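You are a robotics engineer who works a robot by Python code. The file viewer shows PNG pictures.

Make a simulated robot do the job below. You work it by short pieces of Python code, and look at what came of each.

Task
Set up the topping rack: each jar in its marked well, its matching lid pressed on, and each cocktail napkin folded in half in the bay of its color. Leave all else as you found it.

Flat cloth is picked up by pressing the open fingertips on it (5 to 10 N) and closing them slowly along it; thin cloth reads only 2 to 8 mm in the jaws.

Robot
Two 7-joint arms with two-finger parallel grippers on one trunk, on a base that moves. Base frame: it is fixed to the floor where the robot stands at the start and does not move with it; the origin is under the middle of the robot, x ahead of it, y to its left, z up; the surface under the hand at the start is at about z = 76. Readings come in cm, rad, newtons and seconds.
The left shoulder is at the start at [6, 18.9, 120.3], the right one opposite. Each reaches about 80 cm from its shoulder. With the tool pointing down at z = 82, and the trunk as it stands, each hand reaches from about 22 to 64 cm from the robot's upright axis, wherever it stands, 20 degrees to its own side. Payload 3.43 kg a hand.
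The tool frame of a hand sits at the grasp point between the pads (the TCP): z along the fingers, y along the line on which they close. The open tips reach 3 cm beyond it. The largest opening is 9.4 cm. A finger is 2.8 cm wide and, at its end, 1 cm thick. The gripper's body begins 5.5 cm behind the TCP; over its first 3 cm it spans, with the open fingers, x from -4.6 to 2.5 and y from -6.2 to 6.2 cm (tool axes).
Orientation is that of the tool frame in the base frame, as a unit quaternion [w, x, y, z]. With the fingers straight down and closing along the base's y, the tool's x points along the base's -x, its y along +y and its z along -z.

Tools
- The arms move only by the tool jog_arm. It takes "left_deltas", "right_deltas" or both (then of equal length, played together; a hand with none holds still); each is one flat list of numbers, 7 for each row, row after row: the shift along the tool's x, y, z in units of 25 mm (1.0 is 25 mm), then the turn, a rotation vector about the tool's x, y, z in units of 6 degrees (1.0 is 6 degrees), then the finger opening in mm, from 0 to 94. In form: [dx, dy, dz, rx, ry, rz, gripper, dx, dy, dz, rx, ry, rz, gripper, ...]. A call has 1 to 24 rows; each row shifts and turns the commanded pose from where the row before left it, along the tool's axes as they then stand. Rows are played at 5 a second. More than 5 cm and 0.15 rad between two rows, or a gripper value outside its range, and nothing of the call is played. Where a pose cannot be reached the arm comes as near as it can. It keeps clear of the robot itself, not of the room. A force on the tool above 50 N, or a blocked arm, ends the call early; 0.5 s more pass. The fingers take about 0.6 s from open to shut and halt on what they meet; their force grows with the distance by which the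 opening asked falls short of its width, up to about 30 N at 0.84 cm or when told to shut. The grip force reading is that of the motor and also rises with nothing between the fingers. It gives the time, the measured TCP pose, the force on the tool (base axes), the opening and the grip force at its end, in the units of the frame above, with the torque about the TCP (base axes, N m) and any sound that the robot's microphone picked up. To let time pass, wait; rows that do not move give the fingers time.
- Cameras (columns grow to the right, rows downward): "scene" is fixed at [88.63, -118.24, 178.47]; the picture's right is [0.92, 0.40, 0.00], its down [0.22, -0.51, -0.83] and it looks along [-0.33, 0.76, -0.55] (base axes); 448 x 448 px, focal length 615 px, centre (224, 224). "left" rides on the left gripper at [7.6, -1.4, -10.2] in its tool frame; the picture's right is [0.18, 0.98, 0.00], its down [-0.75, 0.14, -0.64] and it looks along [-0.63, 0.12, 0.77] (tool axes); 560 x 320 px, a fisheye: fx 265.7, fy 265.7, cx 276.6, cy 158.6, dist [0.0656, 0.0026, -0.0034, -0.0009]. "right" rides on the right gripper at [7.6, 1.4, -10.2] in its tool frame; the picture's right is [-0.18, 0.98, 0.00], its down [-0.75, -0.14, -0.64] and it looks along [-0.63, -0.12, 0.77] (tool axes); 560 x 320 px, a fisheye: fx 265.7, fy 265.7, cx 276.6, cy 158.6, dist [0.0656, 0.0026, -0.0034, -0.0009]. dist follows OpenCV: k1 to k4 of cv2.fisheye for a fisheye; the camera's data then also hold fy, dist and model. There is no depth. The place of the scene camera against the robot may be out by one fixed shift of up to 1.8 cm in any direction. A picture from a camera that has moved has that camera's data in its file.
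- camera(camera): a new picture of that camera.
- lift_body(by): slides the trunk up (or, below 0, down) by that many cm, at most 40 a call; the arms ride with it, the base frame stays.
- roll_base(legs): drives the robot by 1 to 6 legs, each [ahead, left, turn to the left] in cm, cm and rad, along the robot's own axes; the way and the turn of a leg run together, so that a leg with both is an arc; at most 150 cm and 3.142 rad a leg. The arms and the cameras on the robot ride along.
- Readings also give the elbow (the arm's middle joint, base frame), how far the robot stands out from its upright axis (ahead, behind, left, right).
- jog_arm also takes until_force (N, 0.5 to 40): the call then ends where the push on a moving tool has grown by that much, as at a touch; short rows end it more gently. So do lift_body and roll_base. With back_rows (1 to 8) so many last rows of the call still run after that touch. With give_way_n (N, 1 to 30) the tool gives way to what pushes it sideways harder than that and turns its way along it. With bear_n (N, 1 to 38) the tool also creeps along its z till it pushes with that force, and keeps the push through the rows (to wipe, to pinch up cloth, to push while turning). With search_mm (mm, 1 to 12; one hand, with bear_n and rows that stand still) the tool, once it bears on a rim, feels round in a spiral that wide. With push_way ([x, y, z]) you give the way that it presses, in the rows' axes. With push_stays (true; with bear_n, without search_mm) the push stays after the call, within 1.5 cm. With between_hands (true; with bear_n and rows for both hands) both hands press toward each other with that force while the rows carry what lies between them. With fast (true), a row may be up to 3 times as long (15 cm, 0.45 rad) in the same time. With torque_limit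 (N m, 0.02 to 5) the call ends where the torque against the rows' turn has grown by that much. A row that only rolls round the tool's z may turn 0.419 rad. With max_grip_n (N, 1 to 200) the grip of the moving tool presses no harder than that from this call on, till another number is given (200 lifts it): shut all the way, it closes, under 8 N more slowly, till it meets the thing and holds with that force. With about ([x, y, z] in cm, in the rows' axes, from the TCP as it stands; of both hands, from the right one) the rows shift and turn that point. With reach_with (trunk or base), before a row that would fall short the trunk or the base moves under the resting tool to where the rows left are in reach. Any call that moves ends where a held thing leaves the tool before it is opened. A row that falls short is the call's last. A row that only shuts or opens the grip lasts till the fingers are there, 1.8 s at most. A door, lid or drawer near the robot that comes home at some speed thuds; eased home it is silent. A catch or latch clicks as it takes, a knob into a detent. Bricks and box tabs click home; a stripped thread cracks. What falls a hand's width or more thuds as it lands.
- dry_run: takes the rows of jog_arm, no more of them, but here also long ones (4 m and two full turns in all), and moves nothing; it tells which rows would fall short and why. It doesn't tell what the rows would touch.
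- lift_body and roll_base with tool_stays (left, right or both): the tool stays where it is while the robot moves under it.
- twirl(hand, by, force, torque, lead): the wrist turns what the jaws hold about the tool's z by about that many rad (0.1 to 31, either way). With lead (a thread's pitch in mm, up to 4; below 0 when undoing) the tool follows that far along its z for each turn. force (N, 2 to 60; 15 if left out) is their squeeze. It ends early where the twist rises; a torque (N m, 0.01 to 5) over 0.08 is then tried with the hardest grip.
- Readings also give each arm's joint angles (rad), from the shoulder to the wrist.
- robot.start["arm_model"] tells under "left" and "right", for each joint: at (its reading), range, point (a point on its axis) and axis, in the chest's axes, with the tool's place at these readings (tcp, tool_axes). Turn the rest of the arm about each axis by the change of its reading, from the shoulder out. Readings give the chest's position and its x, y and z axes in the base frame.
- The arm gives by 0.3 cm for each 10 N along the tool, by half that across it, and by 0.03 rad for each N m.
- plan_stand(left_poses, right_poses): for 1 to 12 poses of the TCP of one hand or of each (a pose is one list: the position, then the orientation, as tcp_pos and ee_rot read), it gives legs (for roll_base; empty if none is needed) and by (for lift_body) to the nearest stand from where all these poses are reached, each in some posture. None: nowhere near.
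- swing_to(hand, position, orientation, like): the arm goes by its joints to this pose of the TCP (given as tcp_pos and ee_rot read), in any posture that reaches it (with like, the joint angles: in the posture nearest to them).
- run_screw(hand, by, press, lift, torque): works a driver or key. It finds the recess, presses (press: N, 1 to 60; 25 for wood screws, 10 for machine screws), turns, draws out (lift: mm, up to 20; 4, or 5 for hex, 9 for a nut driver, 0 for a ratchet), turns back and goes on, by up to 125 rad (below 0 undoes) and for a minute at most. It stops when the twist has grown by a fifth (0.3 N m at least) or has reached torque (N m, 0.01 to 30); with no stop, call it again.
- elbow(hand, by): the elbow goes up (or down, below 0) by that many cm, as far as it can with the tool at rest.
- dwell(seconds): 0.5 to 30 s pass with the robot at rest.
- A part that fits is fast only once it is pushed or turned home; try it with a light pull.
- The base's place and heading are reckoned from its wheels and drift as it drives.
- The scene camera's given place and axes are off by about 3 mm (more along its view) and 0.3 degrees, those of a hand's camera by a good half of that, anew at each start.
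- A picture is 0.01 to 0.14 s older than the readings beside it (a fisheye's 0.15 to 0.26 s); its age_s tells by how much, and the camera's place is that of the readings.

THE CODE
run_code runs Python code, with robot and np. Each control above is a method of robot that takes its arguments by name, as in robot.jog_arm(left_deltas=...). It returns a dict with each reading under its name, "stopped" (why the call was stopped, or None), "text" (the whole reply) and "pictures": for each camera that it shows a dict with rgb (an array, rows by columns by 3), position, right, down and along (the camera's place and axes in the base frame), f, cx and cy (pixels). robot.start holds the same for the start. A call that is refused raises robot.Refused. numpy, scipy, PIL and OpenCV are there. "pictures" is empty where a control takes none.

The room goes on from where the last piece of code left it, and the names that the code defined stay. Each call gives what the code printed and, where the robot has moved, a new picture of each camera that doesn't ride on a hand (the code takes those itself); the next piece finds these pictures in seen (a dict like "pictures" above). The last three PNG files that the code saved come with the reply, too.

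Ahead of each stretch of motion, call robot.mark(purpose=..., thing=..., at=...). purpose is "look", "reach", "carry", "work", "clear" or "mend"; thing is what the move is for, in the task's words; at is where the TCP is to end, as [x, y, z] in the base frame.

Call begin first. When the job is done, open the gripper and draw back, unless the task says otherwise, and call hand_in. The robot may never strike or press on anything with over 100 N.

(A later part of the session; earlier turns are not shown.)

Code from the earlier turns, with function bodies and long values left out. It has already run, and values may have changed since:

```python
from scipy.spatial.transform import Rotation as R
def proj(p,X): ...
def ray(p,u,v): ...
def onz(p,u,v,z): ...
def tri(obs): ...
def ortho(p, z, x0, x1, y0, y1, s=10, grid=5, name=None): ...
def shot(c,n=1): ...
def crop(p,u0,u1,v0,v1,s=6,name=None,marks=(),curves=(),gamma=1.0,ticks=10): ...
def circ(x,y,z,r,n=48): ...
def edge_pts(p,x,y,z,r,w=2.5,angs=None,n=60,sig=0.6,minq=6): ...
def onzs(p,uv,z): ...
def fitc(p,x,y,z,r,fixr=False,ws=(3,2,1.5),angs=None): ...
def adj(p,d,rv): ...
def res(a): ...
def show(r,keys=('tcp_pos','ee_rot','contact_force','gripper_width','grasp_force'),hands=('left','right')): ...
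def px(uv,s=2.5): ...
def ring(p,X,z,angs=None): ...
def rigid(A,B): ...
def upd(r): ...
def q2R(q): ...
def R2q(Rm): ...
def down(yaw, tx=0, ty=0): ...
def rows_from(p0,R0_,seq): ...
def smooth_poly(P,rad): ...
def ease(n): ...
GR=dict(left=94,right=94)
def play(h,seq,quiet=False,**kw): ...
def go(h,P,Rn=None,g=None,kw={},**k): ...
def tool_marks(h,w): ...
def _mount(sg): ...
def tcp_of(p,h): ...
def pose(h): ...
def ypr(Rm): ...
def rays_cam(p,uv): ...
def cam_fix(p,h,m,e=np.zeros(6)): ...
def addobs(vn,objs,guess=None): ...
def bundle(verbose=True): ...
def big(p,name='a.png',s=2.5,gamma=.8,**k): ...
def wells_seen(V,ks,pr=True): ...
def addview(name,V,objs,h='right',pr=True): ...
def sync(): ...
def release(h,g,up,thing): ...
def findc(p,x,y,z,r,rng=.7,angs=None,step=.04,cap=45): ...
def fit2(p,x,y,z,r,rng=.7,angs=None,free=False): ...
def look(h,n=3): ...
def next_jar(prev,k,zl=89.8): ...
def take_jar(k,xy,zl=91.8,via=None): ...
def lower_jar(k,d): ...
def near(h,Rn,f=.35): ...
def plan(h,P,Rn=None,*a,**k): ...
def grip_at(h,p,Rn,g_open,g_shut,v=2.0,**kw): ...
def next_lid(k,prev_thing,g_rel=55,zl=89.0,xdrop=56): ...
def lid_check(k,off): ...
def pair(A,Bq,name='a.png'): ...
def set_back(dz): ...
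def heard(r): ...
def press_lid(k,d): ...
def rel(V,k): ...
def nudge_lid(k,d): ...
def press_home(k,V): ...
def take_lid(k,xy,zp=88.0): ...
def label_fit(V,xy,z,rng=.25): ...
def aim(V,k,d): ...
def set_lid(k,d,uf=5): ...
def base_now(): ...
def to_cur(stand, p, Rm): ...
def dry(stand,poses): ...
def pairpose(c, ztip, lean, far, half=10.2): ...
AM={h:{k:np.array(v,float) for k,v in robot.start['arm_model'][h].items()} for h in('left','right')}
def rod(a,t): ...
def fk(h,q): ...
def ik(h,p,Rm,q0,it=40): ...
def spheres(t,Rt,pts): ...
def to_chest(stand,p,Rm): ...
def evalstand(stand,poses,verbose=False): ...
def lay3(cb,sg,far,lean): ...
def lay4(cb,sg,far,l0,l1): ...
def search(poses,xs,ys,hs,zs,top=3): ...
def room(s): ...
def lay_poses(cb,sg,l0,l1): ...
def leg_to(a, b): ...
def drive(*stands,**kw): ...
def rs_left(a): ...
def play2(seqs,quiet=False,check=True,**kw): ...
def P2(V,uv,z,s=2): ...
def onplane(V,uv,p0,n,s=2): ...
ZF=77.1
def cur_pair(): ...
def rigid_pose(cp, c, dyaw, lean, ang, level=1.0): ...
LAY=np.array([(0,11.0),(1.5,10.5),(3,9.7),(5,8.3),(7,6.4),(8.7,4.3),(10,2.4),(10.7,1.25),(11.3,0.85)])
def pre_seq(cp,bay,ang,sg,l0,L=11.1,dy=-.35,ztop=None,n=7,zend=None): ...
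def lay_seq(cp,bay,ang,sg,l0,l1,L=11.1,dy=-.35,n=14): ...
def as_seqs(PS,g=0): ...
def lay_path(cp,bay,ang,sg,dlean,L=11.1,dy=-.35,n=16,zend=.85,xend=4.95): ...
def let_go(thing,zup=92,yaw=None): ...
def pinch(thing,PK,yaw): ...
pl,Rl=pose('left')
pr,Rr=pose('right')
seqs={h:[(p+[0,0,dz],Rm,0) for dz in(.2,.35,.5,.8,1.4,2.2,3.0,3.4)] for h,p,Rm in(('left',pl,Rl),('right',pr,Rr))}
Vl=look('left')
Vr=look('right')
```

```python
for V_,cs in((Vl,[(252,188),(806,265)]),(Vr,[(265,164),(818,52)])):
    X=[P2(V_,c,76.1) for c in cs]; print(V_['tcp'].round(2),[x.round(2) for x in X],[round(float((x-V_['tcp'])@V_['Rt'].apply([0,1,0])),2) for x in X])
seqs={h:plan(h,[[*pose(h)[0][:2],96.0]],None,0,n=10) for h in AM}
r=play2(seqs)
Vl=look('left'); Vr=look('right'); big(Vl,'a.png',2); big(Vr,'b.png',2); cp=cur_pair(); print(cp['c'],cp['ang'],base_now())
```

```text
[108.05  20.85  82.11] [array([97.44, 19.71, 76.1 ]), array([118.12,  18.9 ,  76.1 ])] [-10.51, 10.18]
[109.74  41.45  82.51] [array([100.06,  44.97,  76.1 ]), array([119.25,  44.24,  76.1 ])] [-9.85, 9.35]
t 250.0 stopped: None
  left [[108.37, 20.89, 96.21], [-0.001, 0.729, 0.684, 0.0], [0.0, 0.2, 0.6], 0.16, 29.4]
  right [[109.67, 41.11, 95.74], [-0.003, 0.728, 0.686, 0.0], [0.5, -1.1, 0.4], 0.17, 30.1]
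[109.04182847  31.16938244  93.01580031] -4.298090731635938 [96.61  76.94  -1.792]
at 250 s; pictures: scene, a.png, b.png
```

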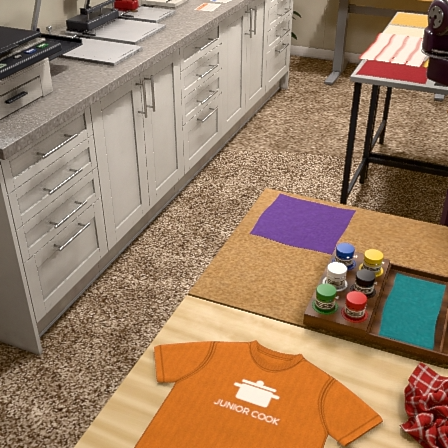

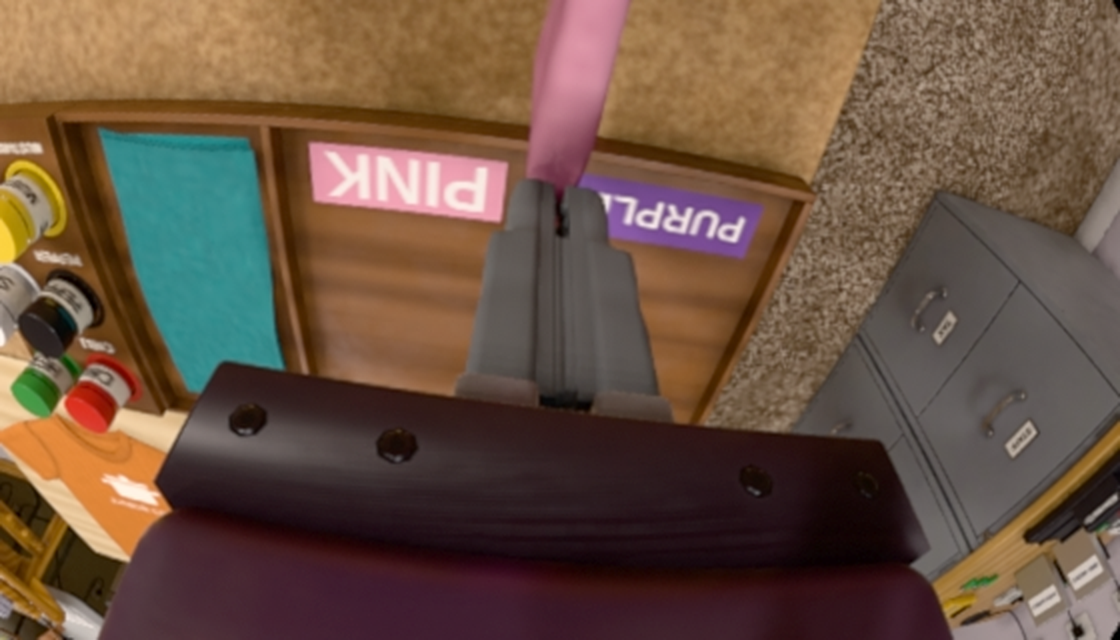

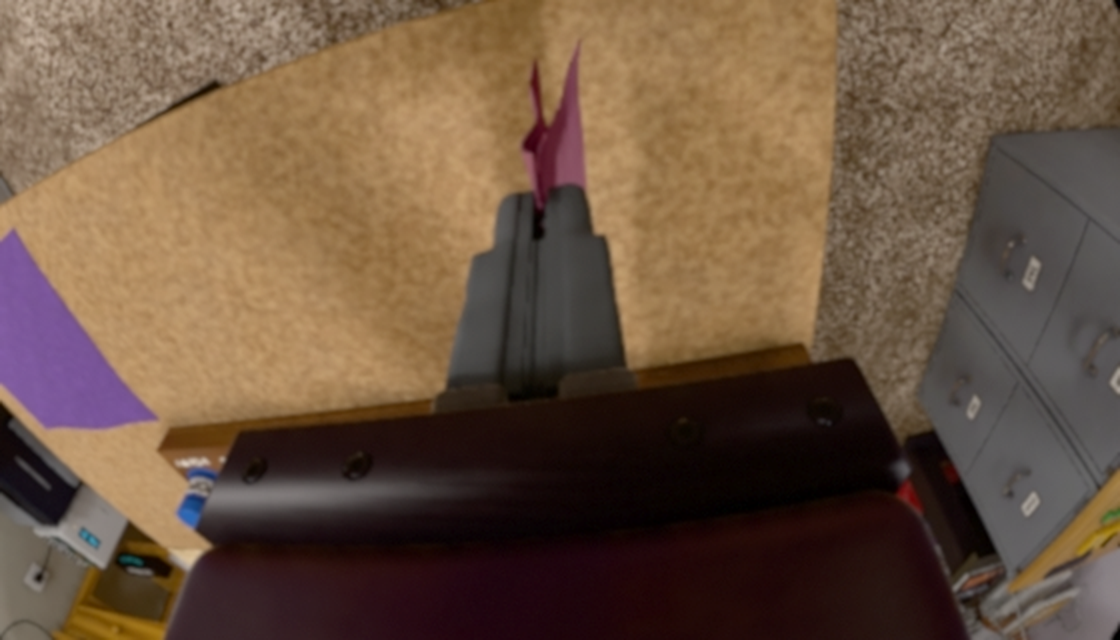

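```python
robot.mark(purpose='carry',thing='pink napkin',at=[101,12,96])
r=drive((87.3,47.3,-102))
Vl=look('left'); Vr=look('right'); cp=cur_pair(); print(cp['c'],cp['ang'])
ortho(Vr,77.1,80,128,-15,22,24,name='b.png'); ortho(Vl,77.1,80,128,-20,8,24,name='c.png')
```

```text
t 252.8 stopped: None
  left [[99.52, -8.76, 96.23], [-0.001, 0.724, 0.69, -0.002], [0.4, 0.9, -0.7], 0.16, 29.8]
  right [[100.82, 11.43, 95.78], [-0.002, 0.723, 0.691, -0.001], [-0.8, -1.1, -0.3], 0.17, 29.3]
base [87.23 46.99] -102.1 []
[100.09673258   0.99479952  92.93726886] -2.950776589282972
at 253 s; pictures: scene, b.png, c.png
```

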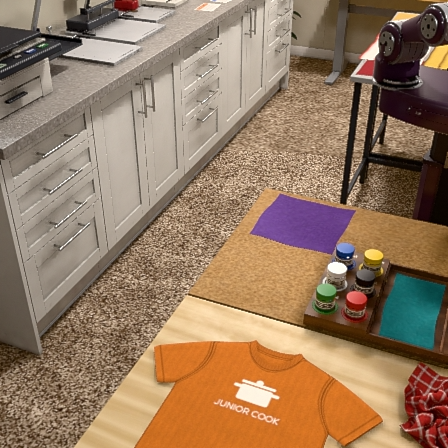

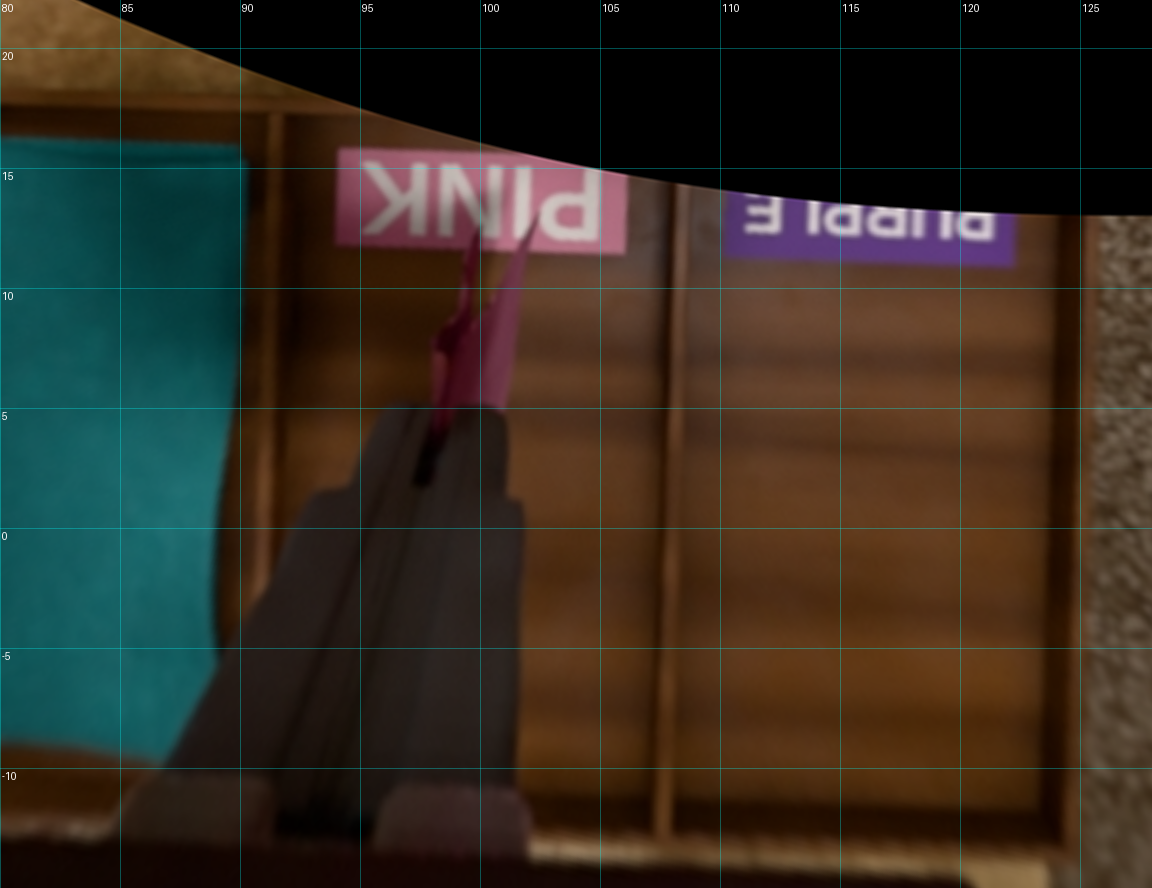

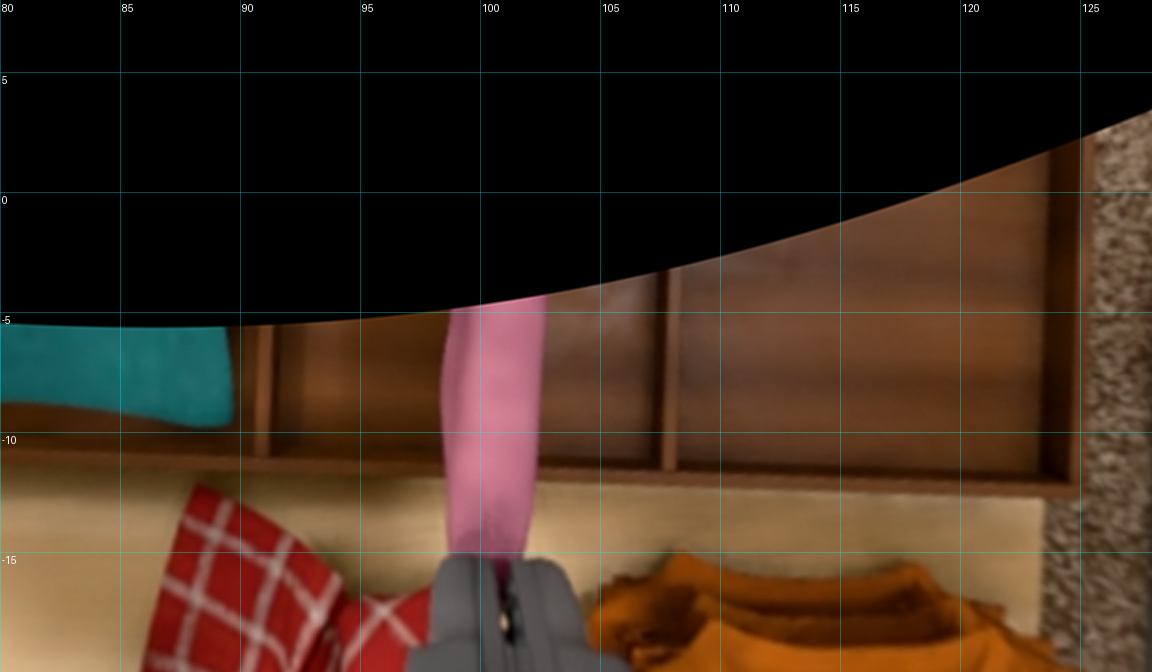

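```python
cp=cur_pair(); b=base_now()
pre,lay=lay_seq(cp,(99.7,3.1),-2.1,-1,12,22); up={h:(lay[-1][h][0]-lay[-1][h][1].apply([0,0,5]),lay[-1][h][1]) for h in AM}
t=dry((b[0],b[1],np.degrees(b[2]),0),pre+lay+[up]); print(t)
if 'every row' in t:
    pre,c0,ex=pre_seq(cp,(99.3,3.1),-2.1,-1,12,dy=-.4,zend=90.6,n=8)
    r=play2(as_seqs(pre))
    Vl=look('left'); Vr=look('right'); big(Vl,'a.png',2); big(Vr,'b.png',2); print(cur_pair()['c'])
```

```text
every row is in reach
t 255.6 stopped: None
  left [[104.75, -7.49, 93.67], [0.073, 0.715, 0.692, 0.07], [0.2, -0.3, 0.4], 0.16, 29.8]
  right [[105.69, 12.74, 93.45], [0.072, 0.716, 0.691, 0.073], [-0.5, -1.0, -0.9], 0.17, 30.5]
[105.8230361    2.67964192  90.70985708]
at 256 s; pictures: scene, a.png, b.png
```

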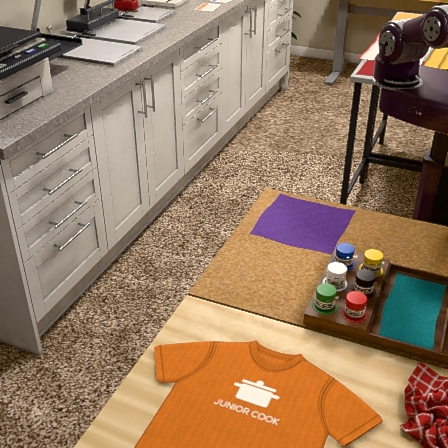

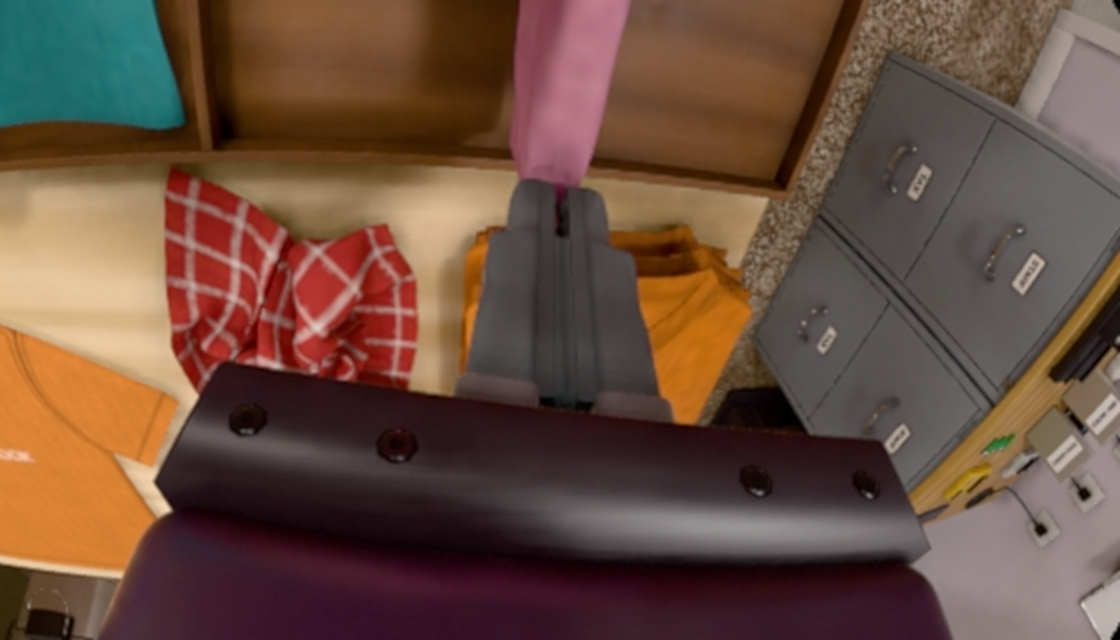

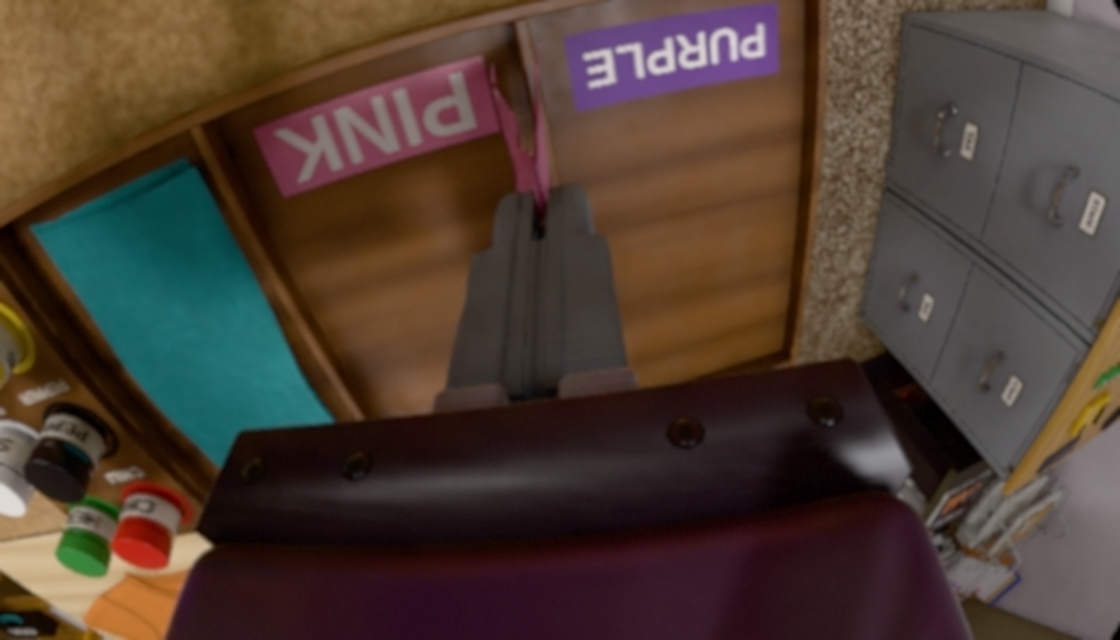

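```python
print([P2(Vr,c,79.9).round(2) for c in[(533,55),(491,60),(521,25)]],P2(Vr,(521,25),78.8).round(2))
def lay_path(cp,bay,ang,sg,dlean,L=11.1,dy=-.35,n=17,zend=.85,xend=4.95,inset=0.):
    ex=R.from_euler('z',ang,degrees=True).apply([1,0,0]); ey=R.from_euler('z',ang,degrees=True).apply([0,1,0])
    end=np.r_[bay,0]+dy*ey+sg*xend*ex; c0=cp['c']; trav=(end-c0)@ex*sg; side=(end-c0)@ey
    A=LAY*[trav/11.3,1]; A[:-2,1]*=L/11.1; A[-1,1]=zend; A[-2,1]=zend+.4; A[:,0]=np.maximum(A[:,0],inset)
    C=np.r_[[(0,c0[2]-ZF)],[(inset,c0[2]-ZF-.4)],A]
    s=np.r_[0,np.cumsum(np.linalg.norm(np.diff(C,axis=0),axis=1))]; out=[]
    for f in ease(n):
        u,w=np.interp(f*s[-1],s,C[:,0]),np.interp(f*s[-1],s,C[:,1]); c=c0+sg*u*ex+side*min(1,f*6)*ey; c[2]=ZF+w
        out.append(rigid_pose(cp,c,(ang-cp['ang'])*min(1,f*6),sg*dlean*f,ang))
    print('travel',trav,'side',side); return out
cp=cur_pair(); lay=lay_path(cp,(99.7,3.1),-2.1,-1,10,dy=-.35,xend=5.1,inset=.9,n=18)
robot.mark(purpose='carry',thing='pink napkin',at=[float(v) for v in lay[-1]['right'][0]])
r=play2(as_seqs(lay))
Vl=look('left'); Vr=look('right'); big(Vl,'a.png',2); big(Vr,'b.png',2); print(cur_pair()['c'])
```

```text
[array([108.31,  15.51,  79.9 ]), array([106.46,  15.8 ,  79.9 ]), array([108.12,  16.94,  79.9 ])] [108.25  16.78  78.8 ]
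travel 11.23432730656494 side -0.1542949818028745
t 259.9 stopped: None
  left [[93.04, -7.32, 80.97], [0.135, 0.706, 0.683, 0.133], [0.2, 2.5, 3.0], 0.16, 29.9]
  right [[93.72, 12.79, 80.57], [0.136, 0.704, 0.684, 0.133], [0.2, -1.1, 0.2], 0.24, 30.3]
[94.41571561  2.83357063 78.03144964]
at 260 s; pictures: scene, a.png, b.png
```

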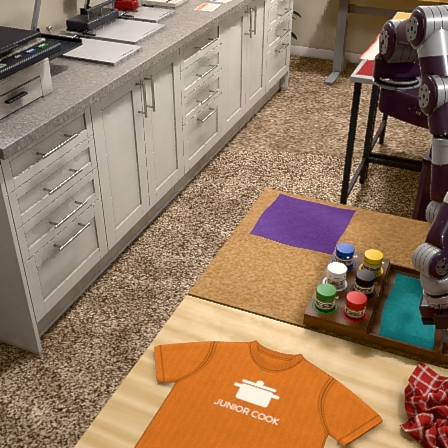

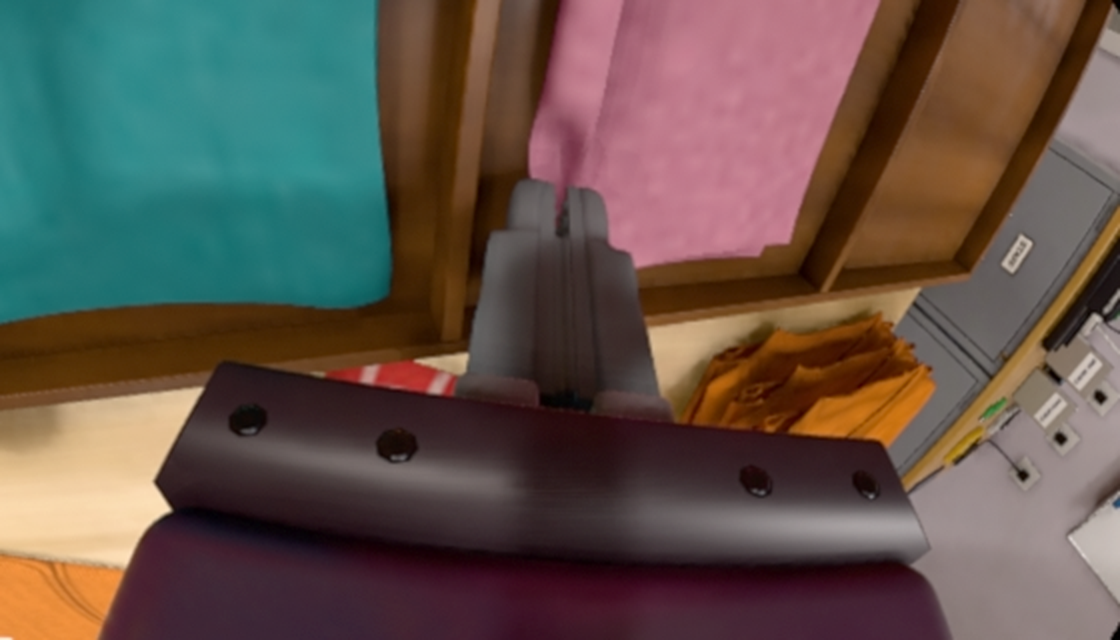

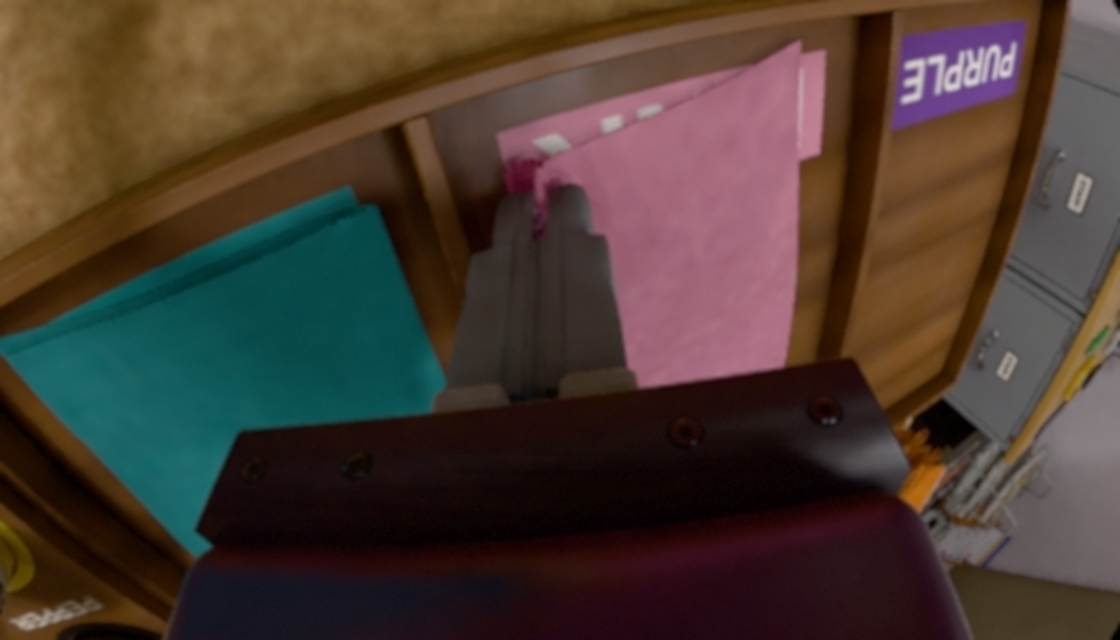

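```python
Vl=look('left',5); Vr=look('right',5)
print(Vl['tcp']+Vl['Rt'].apply([0,0,3]),Vr['tcp']+Vr['Rt'].apply([0,0,3]))
ortho(Vl,77.3,88,112,-14,4,50,name='a.png',grid=2); ortho(Vr,77.3,88,112,0,20,50,name='b.png',grid=2)
crop(Vl,250,450,20,160,7,'c.png',gamma=1.3)
```

```text
[94.10050094 -7.25150673 78.14038161] [94.73093027 12.918648   77.92251767]
at 260 s; pictures: a.png, b.png, c.png
```

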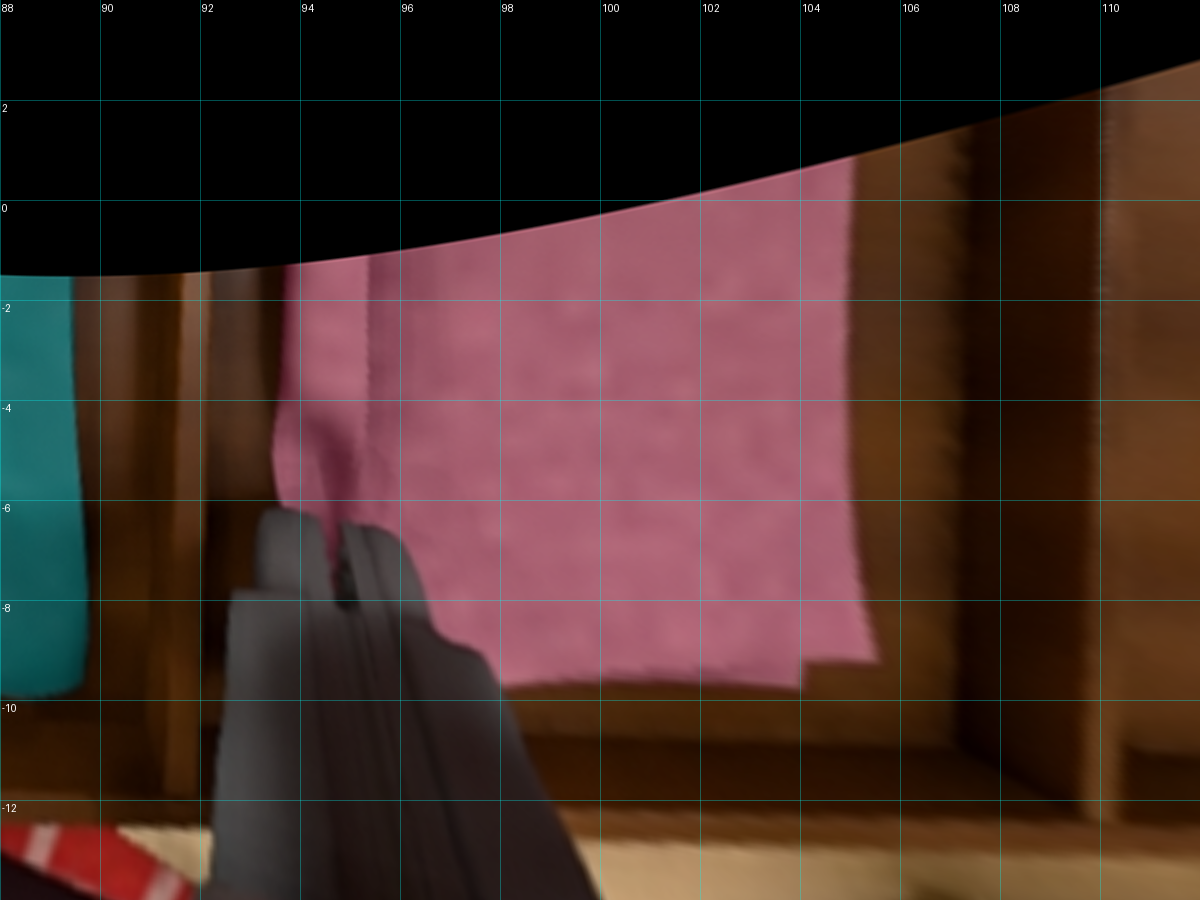

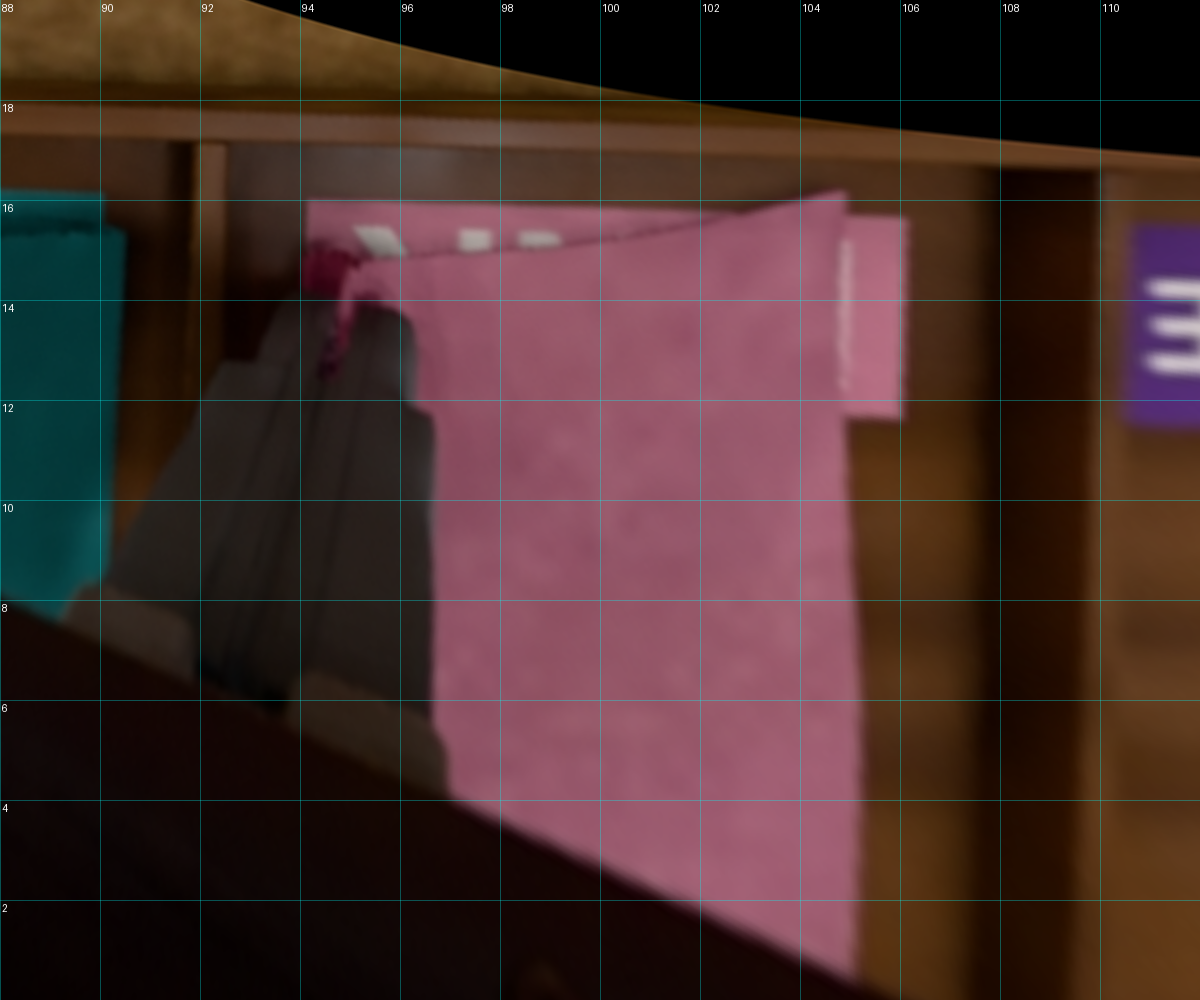

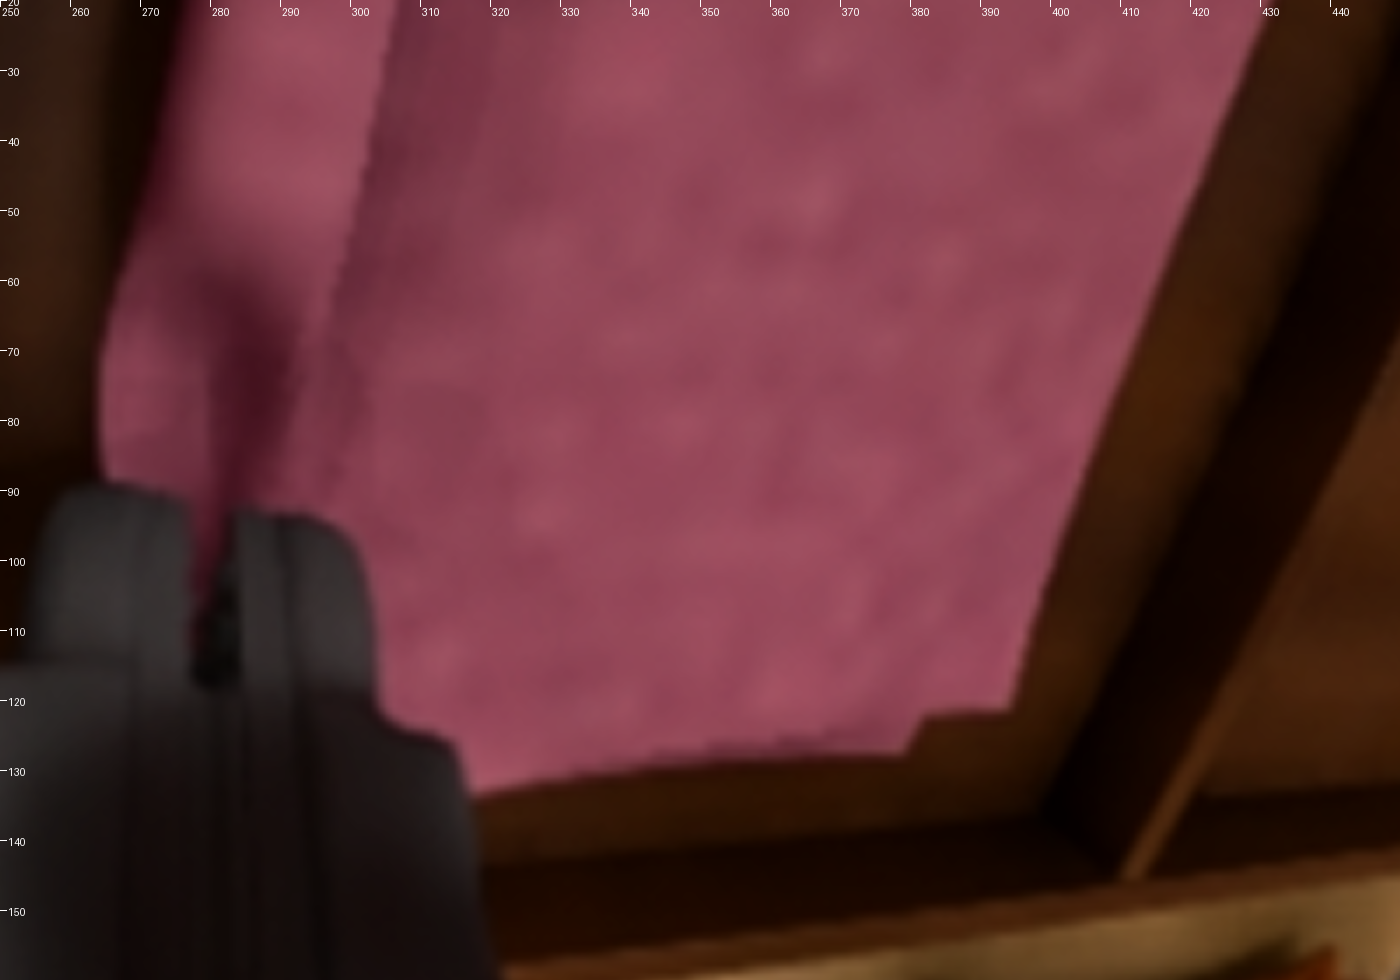

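```python
def xz_path(cp,bay,ang,pts,n,dy=-.35,dlean=0.,rad=2.0,angb=None):
    # pts: (offset along the bay's x from its middle, tip height over the bay floor)
    angb=ang if angb is None else angb
    ex=R.from_euler('z',angb,degrees=True).apply([1,0,0]); ey=R.from_euler('z',angb,degrees=True).apply([0,1,0])
    C=smooth_poly([cp['c']]+[np.r_[bay,ZF+w]+u*ex+dy*ey for u,w in pts],rad)
    s=np.r_[0,np.cumsum(np.linalg.norm(np.diff(C,axis=0),axis=1))]; out=[]
    for f in ease(n):
        c=np.array([np.interp(f*s[-1],s,C[:,i]) for i in range(3)])
        out.append(rigid_pose(cp,c,(ang-cp['ang'])*f,dlean*f,ang,level=f))
    return out
def drag_pts(sg,xend=4.8,zend=.85,L=11.1):
    return [(sg*(xend-11.3+a),b if i<len(LAY)-1 else zend) for i,(a,b) in enumerate(LAY)]
cp=cur_pair(); bay=(99.7,3.1); b=base_now()
upP=xz_path(cp,bay,-3.2,[(-3,4.6),(1,9),(5,13.6),(9.6,14.2),(9.6,11.4)],16,dy=-.1,angb=-2.1,rad=1.8)
print(dry((b[0],b[1],np.degrees(b[2]),0),upP))
robot.mark(purpose='mend',thing='pink napkin',at=[float(v) for v in upP[-1]['right'][0]])
r=play2(as_seqs(upP))
Vl=look('left'); Vr=look('right'); big(Vl,'a.png',2); big(Vr,'b.png',2); print(cur_pair()['c'],cur_pair()['ang'])
```

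```text
every row is in reach
t 264.2 stopped: None
  left [[107.83, -7.16, 91.04], [0.136, 0.713, 0.675, 0.129], [-0.3, -0.6, 0.1], 0.16, 29.5]
  right [[108.94, 12.78, 91.11], [0.135, 0.71, 0.679, 0.13], [0.2, -0.2, -0.1], 0.24, 30.0]
[109.43036108   2.76808596  88.26582349] -3.177554738574874
at 264 s; pictures: scene, a.png, b.png
```

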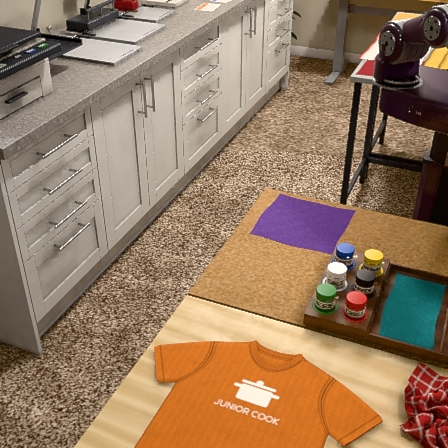

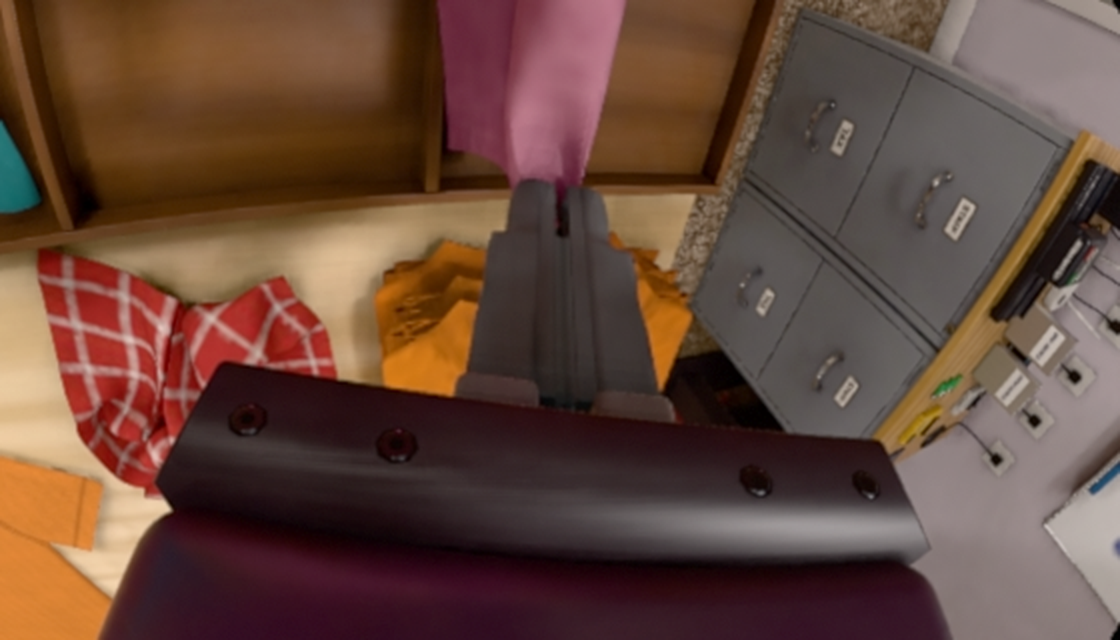

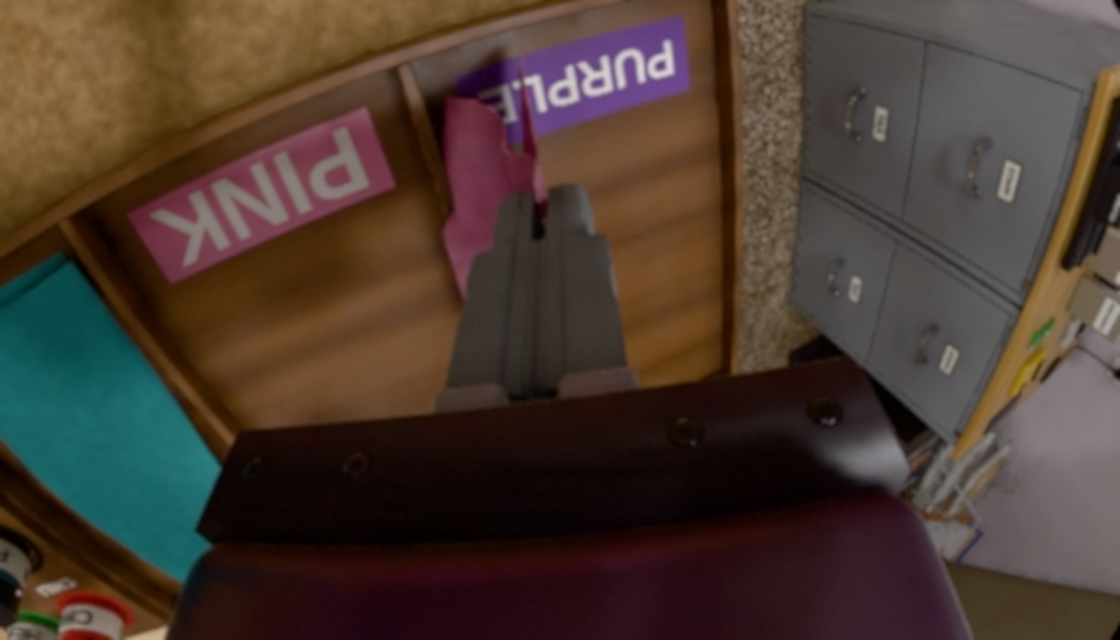

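```python
cp=cur_pair()
P_=xz_path(cp,bay,-3.2,[(11,12.1),(12.3,12.0)],5,dy=-.1,angb=-2.1,rad=.6)
r=play2(as_seqs(P_))
Vl=look('left'); Vr=look('right'); big(Vl,'a.png',2); big(Vr,'b.png',2); print(cur_pair()['c'],cur_pair()['ang'])
```

```text
t 265.7 stopped: None
  left [[110.08, -7.47, 92.11], [0.136, 0.714, 0.674, 0.132], [0.2, -0.4, -0.6], 0.16, 29.9]
  right [[111.42, 12.53, 91.91], [0.138, 0.712, 0.675, 0.131], [-0.3, -0.2, -0.7], 0.24, 30.1]
[111.89388402   2.51404404  89.25305448] -3.445130342656903
at 268 s; pictures: scene, a.png, b.png
```

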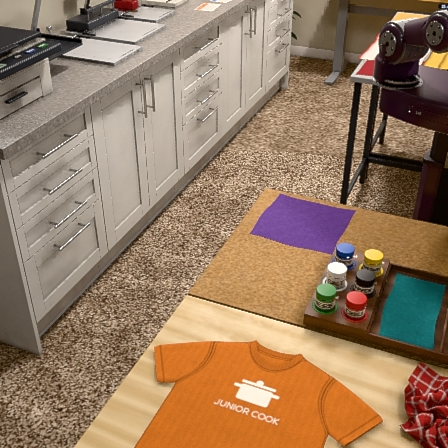

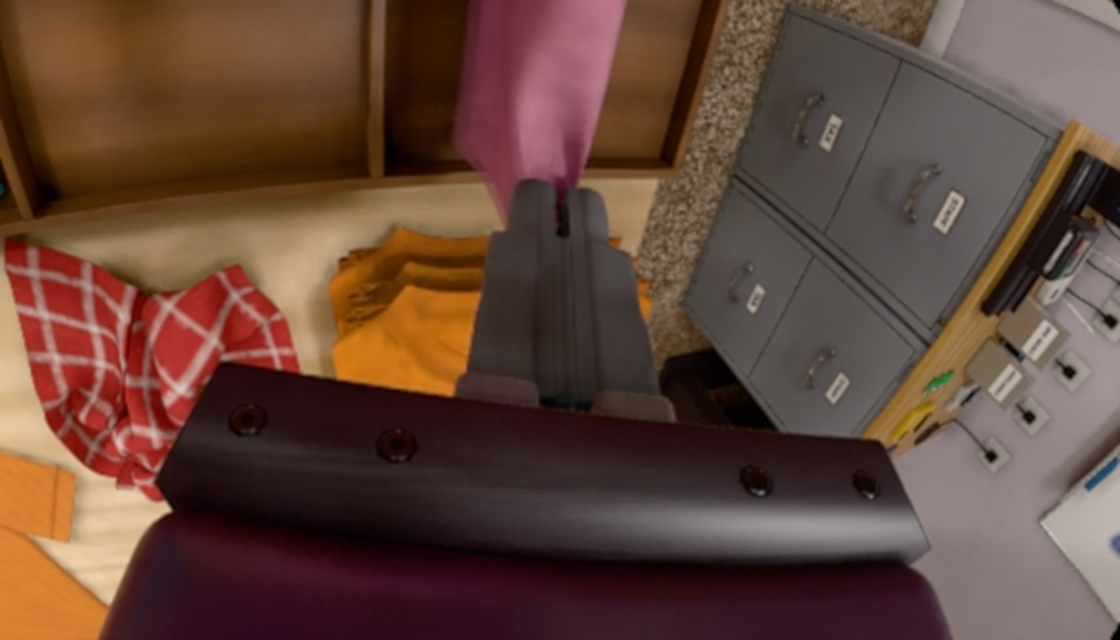

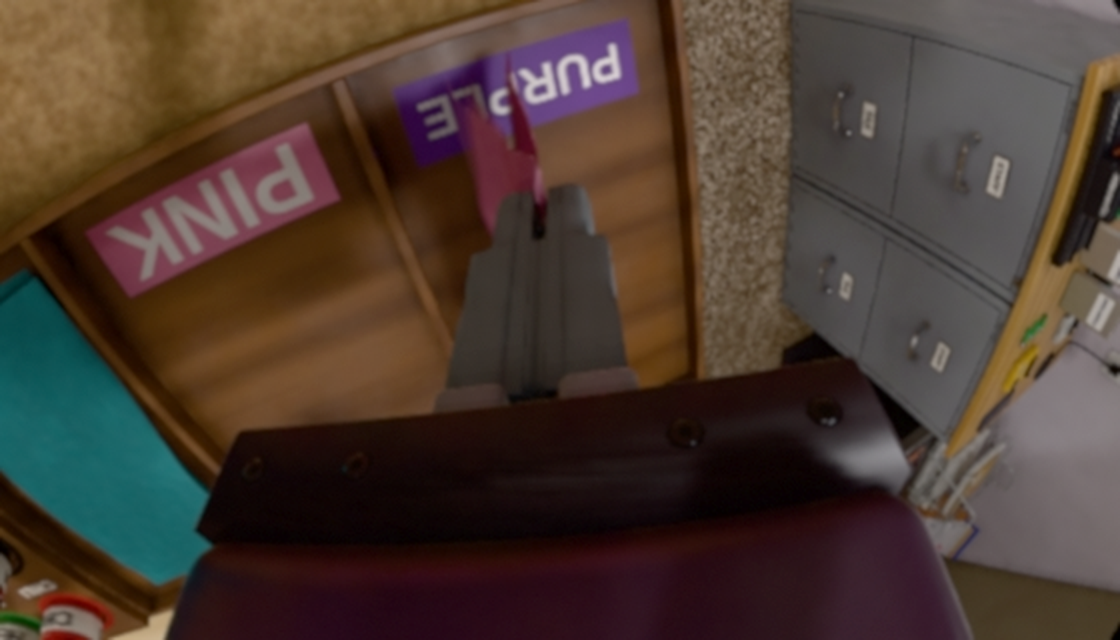

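```python
cp=cur_pair()
pts=[(10,11.6),(6.6,11.4),(4.6,10.6),(2.8,9.5),(1.2,8.2),(-.8,6.3),(-2.4,4.3),(-3.6,2.5),(-4.3,1.35),(-4.85,.95)]
P_=xz_path(cp,bay,-3.2,pts,20,dy=-.25,angb=-2.1,rad=1.0)
robot.mark(purpose='carry',thing='pink napkin',at=[float(v) for v in P_[-1]['right'][0]])
r=play2(as_seqs(P_))
Vl=look('left',4); Vr=look('right',4); print(cur_pair()['c'],cur_pair()['ang'])
ortho(Vl,77.3,88,112,-14,4,50,name='a.png',grid=2); ortho(Vr,77.3,88,112,0,20,50,name='b.png',grid=2)
```

```text
t 272.3 stopped: None
  left [[92.84, -7.21, 80.66], [0.137, 0.714, 0.675, 0.129], [-0.3, 1.0, -0.5], 0.16, 30.0]
  right [[94.19, 12.86, 80.69], [0.139, 0.712, 0.676, 0.129], [0.6, -0.4, 4.6], 0.23, 29.7]
[94.70553712  2.87076285 78.02605983] -3.5302020988426026
at 272 s; pictures: scene, a.png, b.png
```

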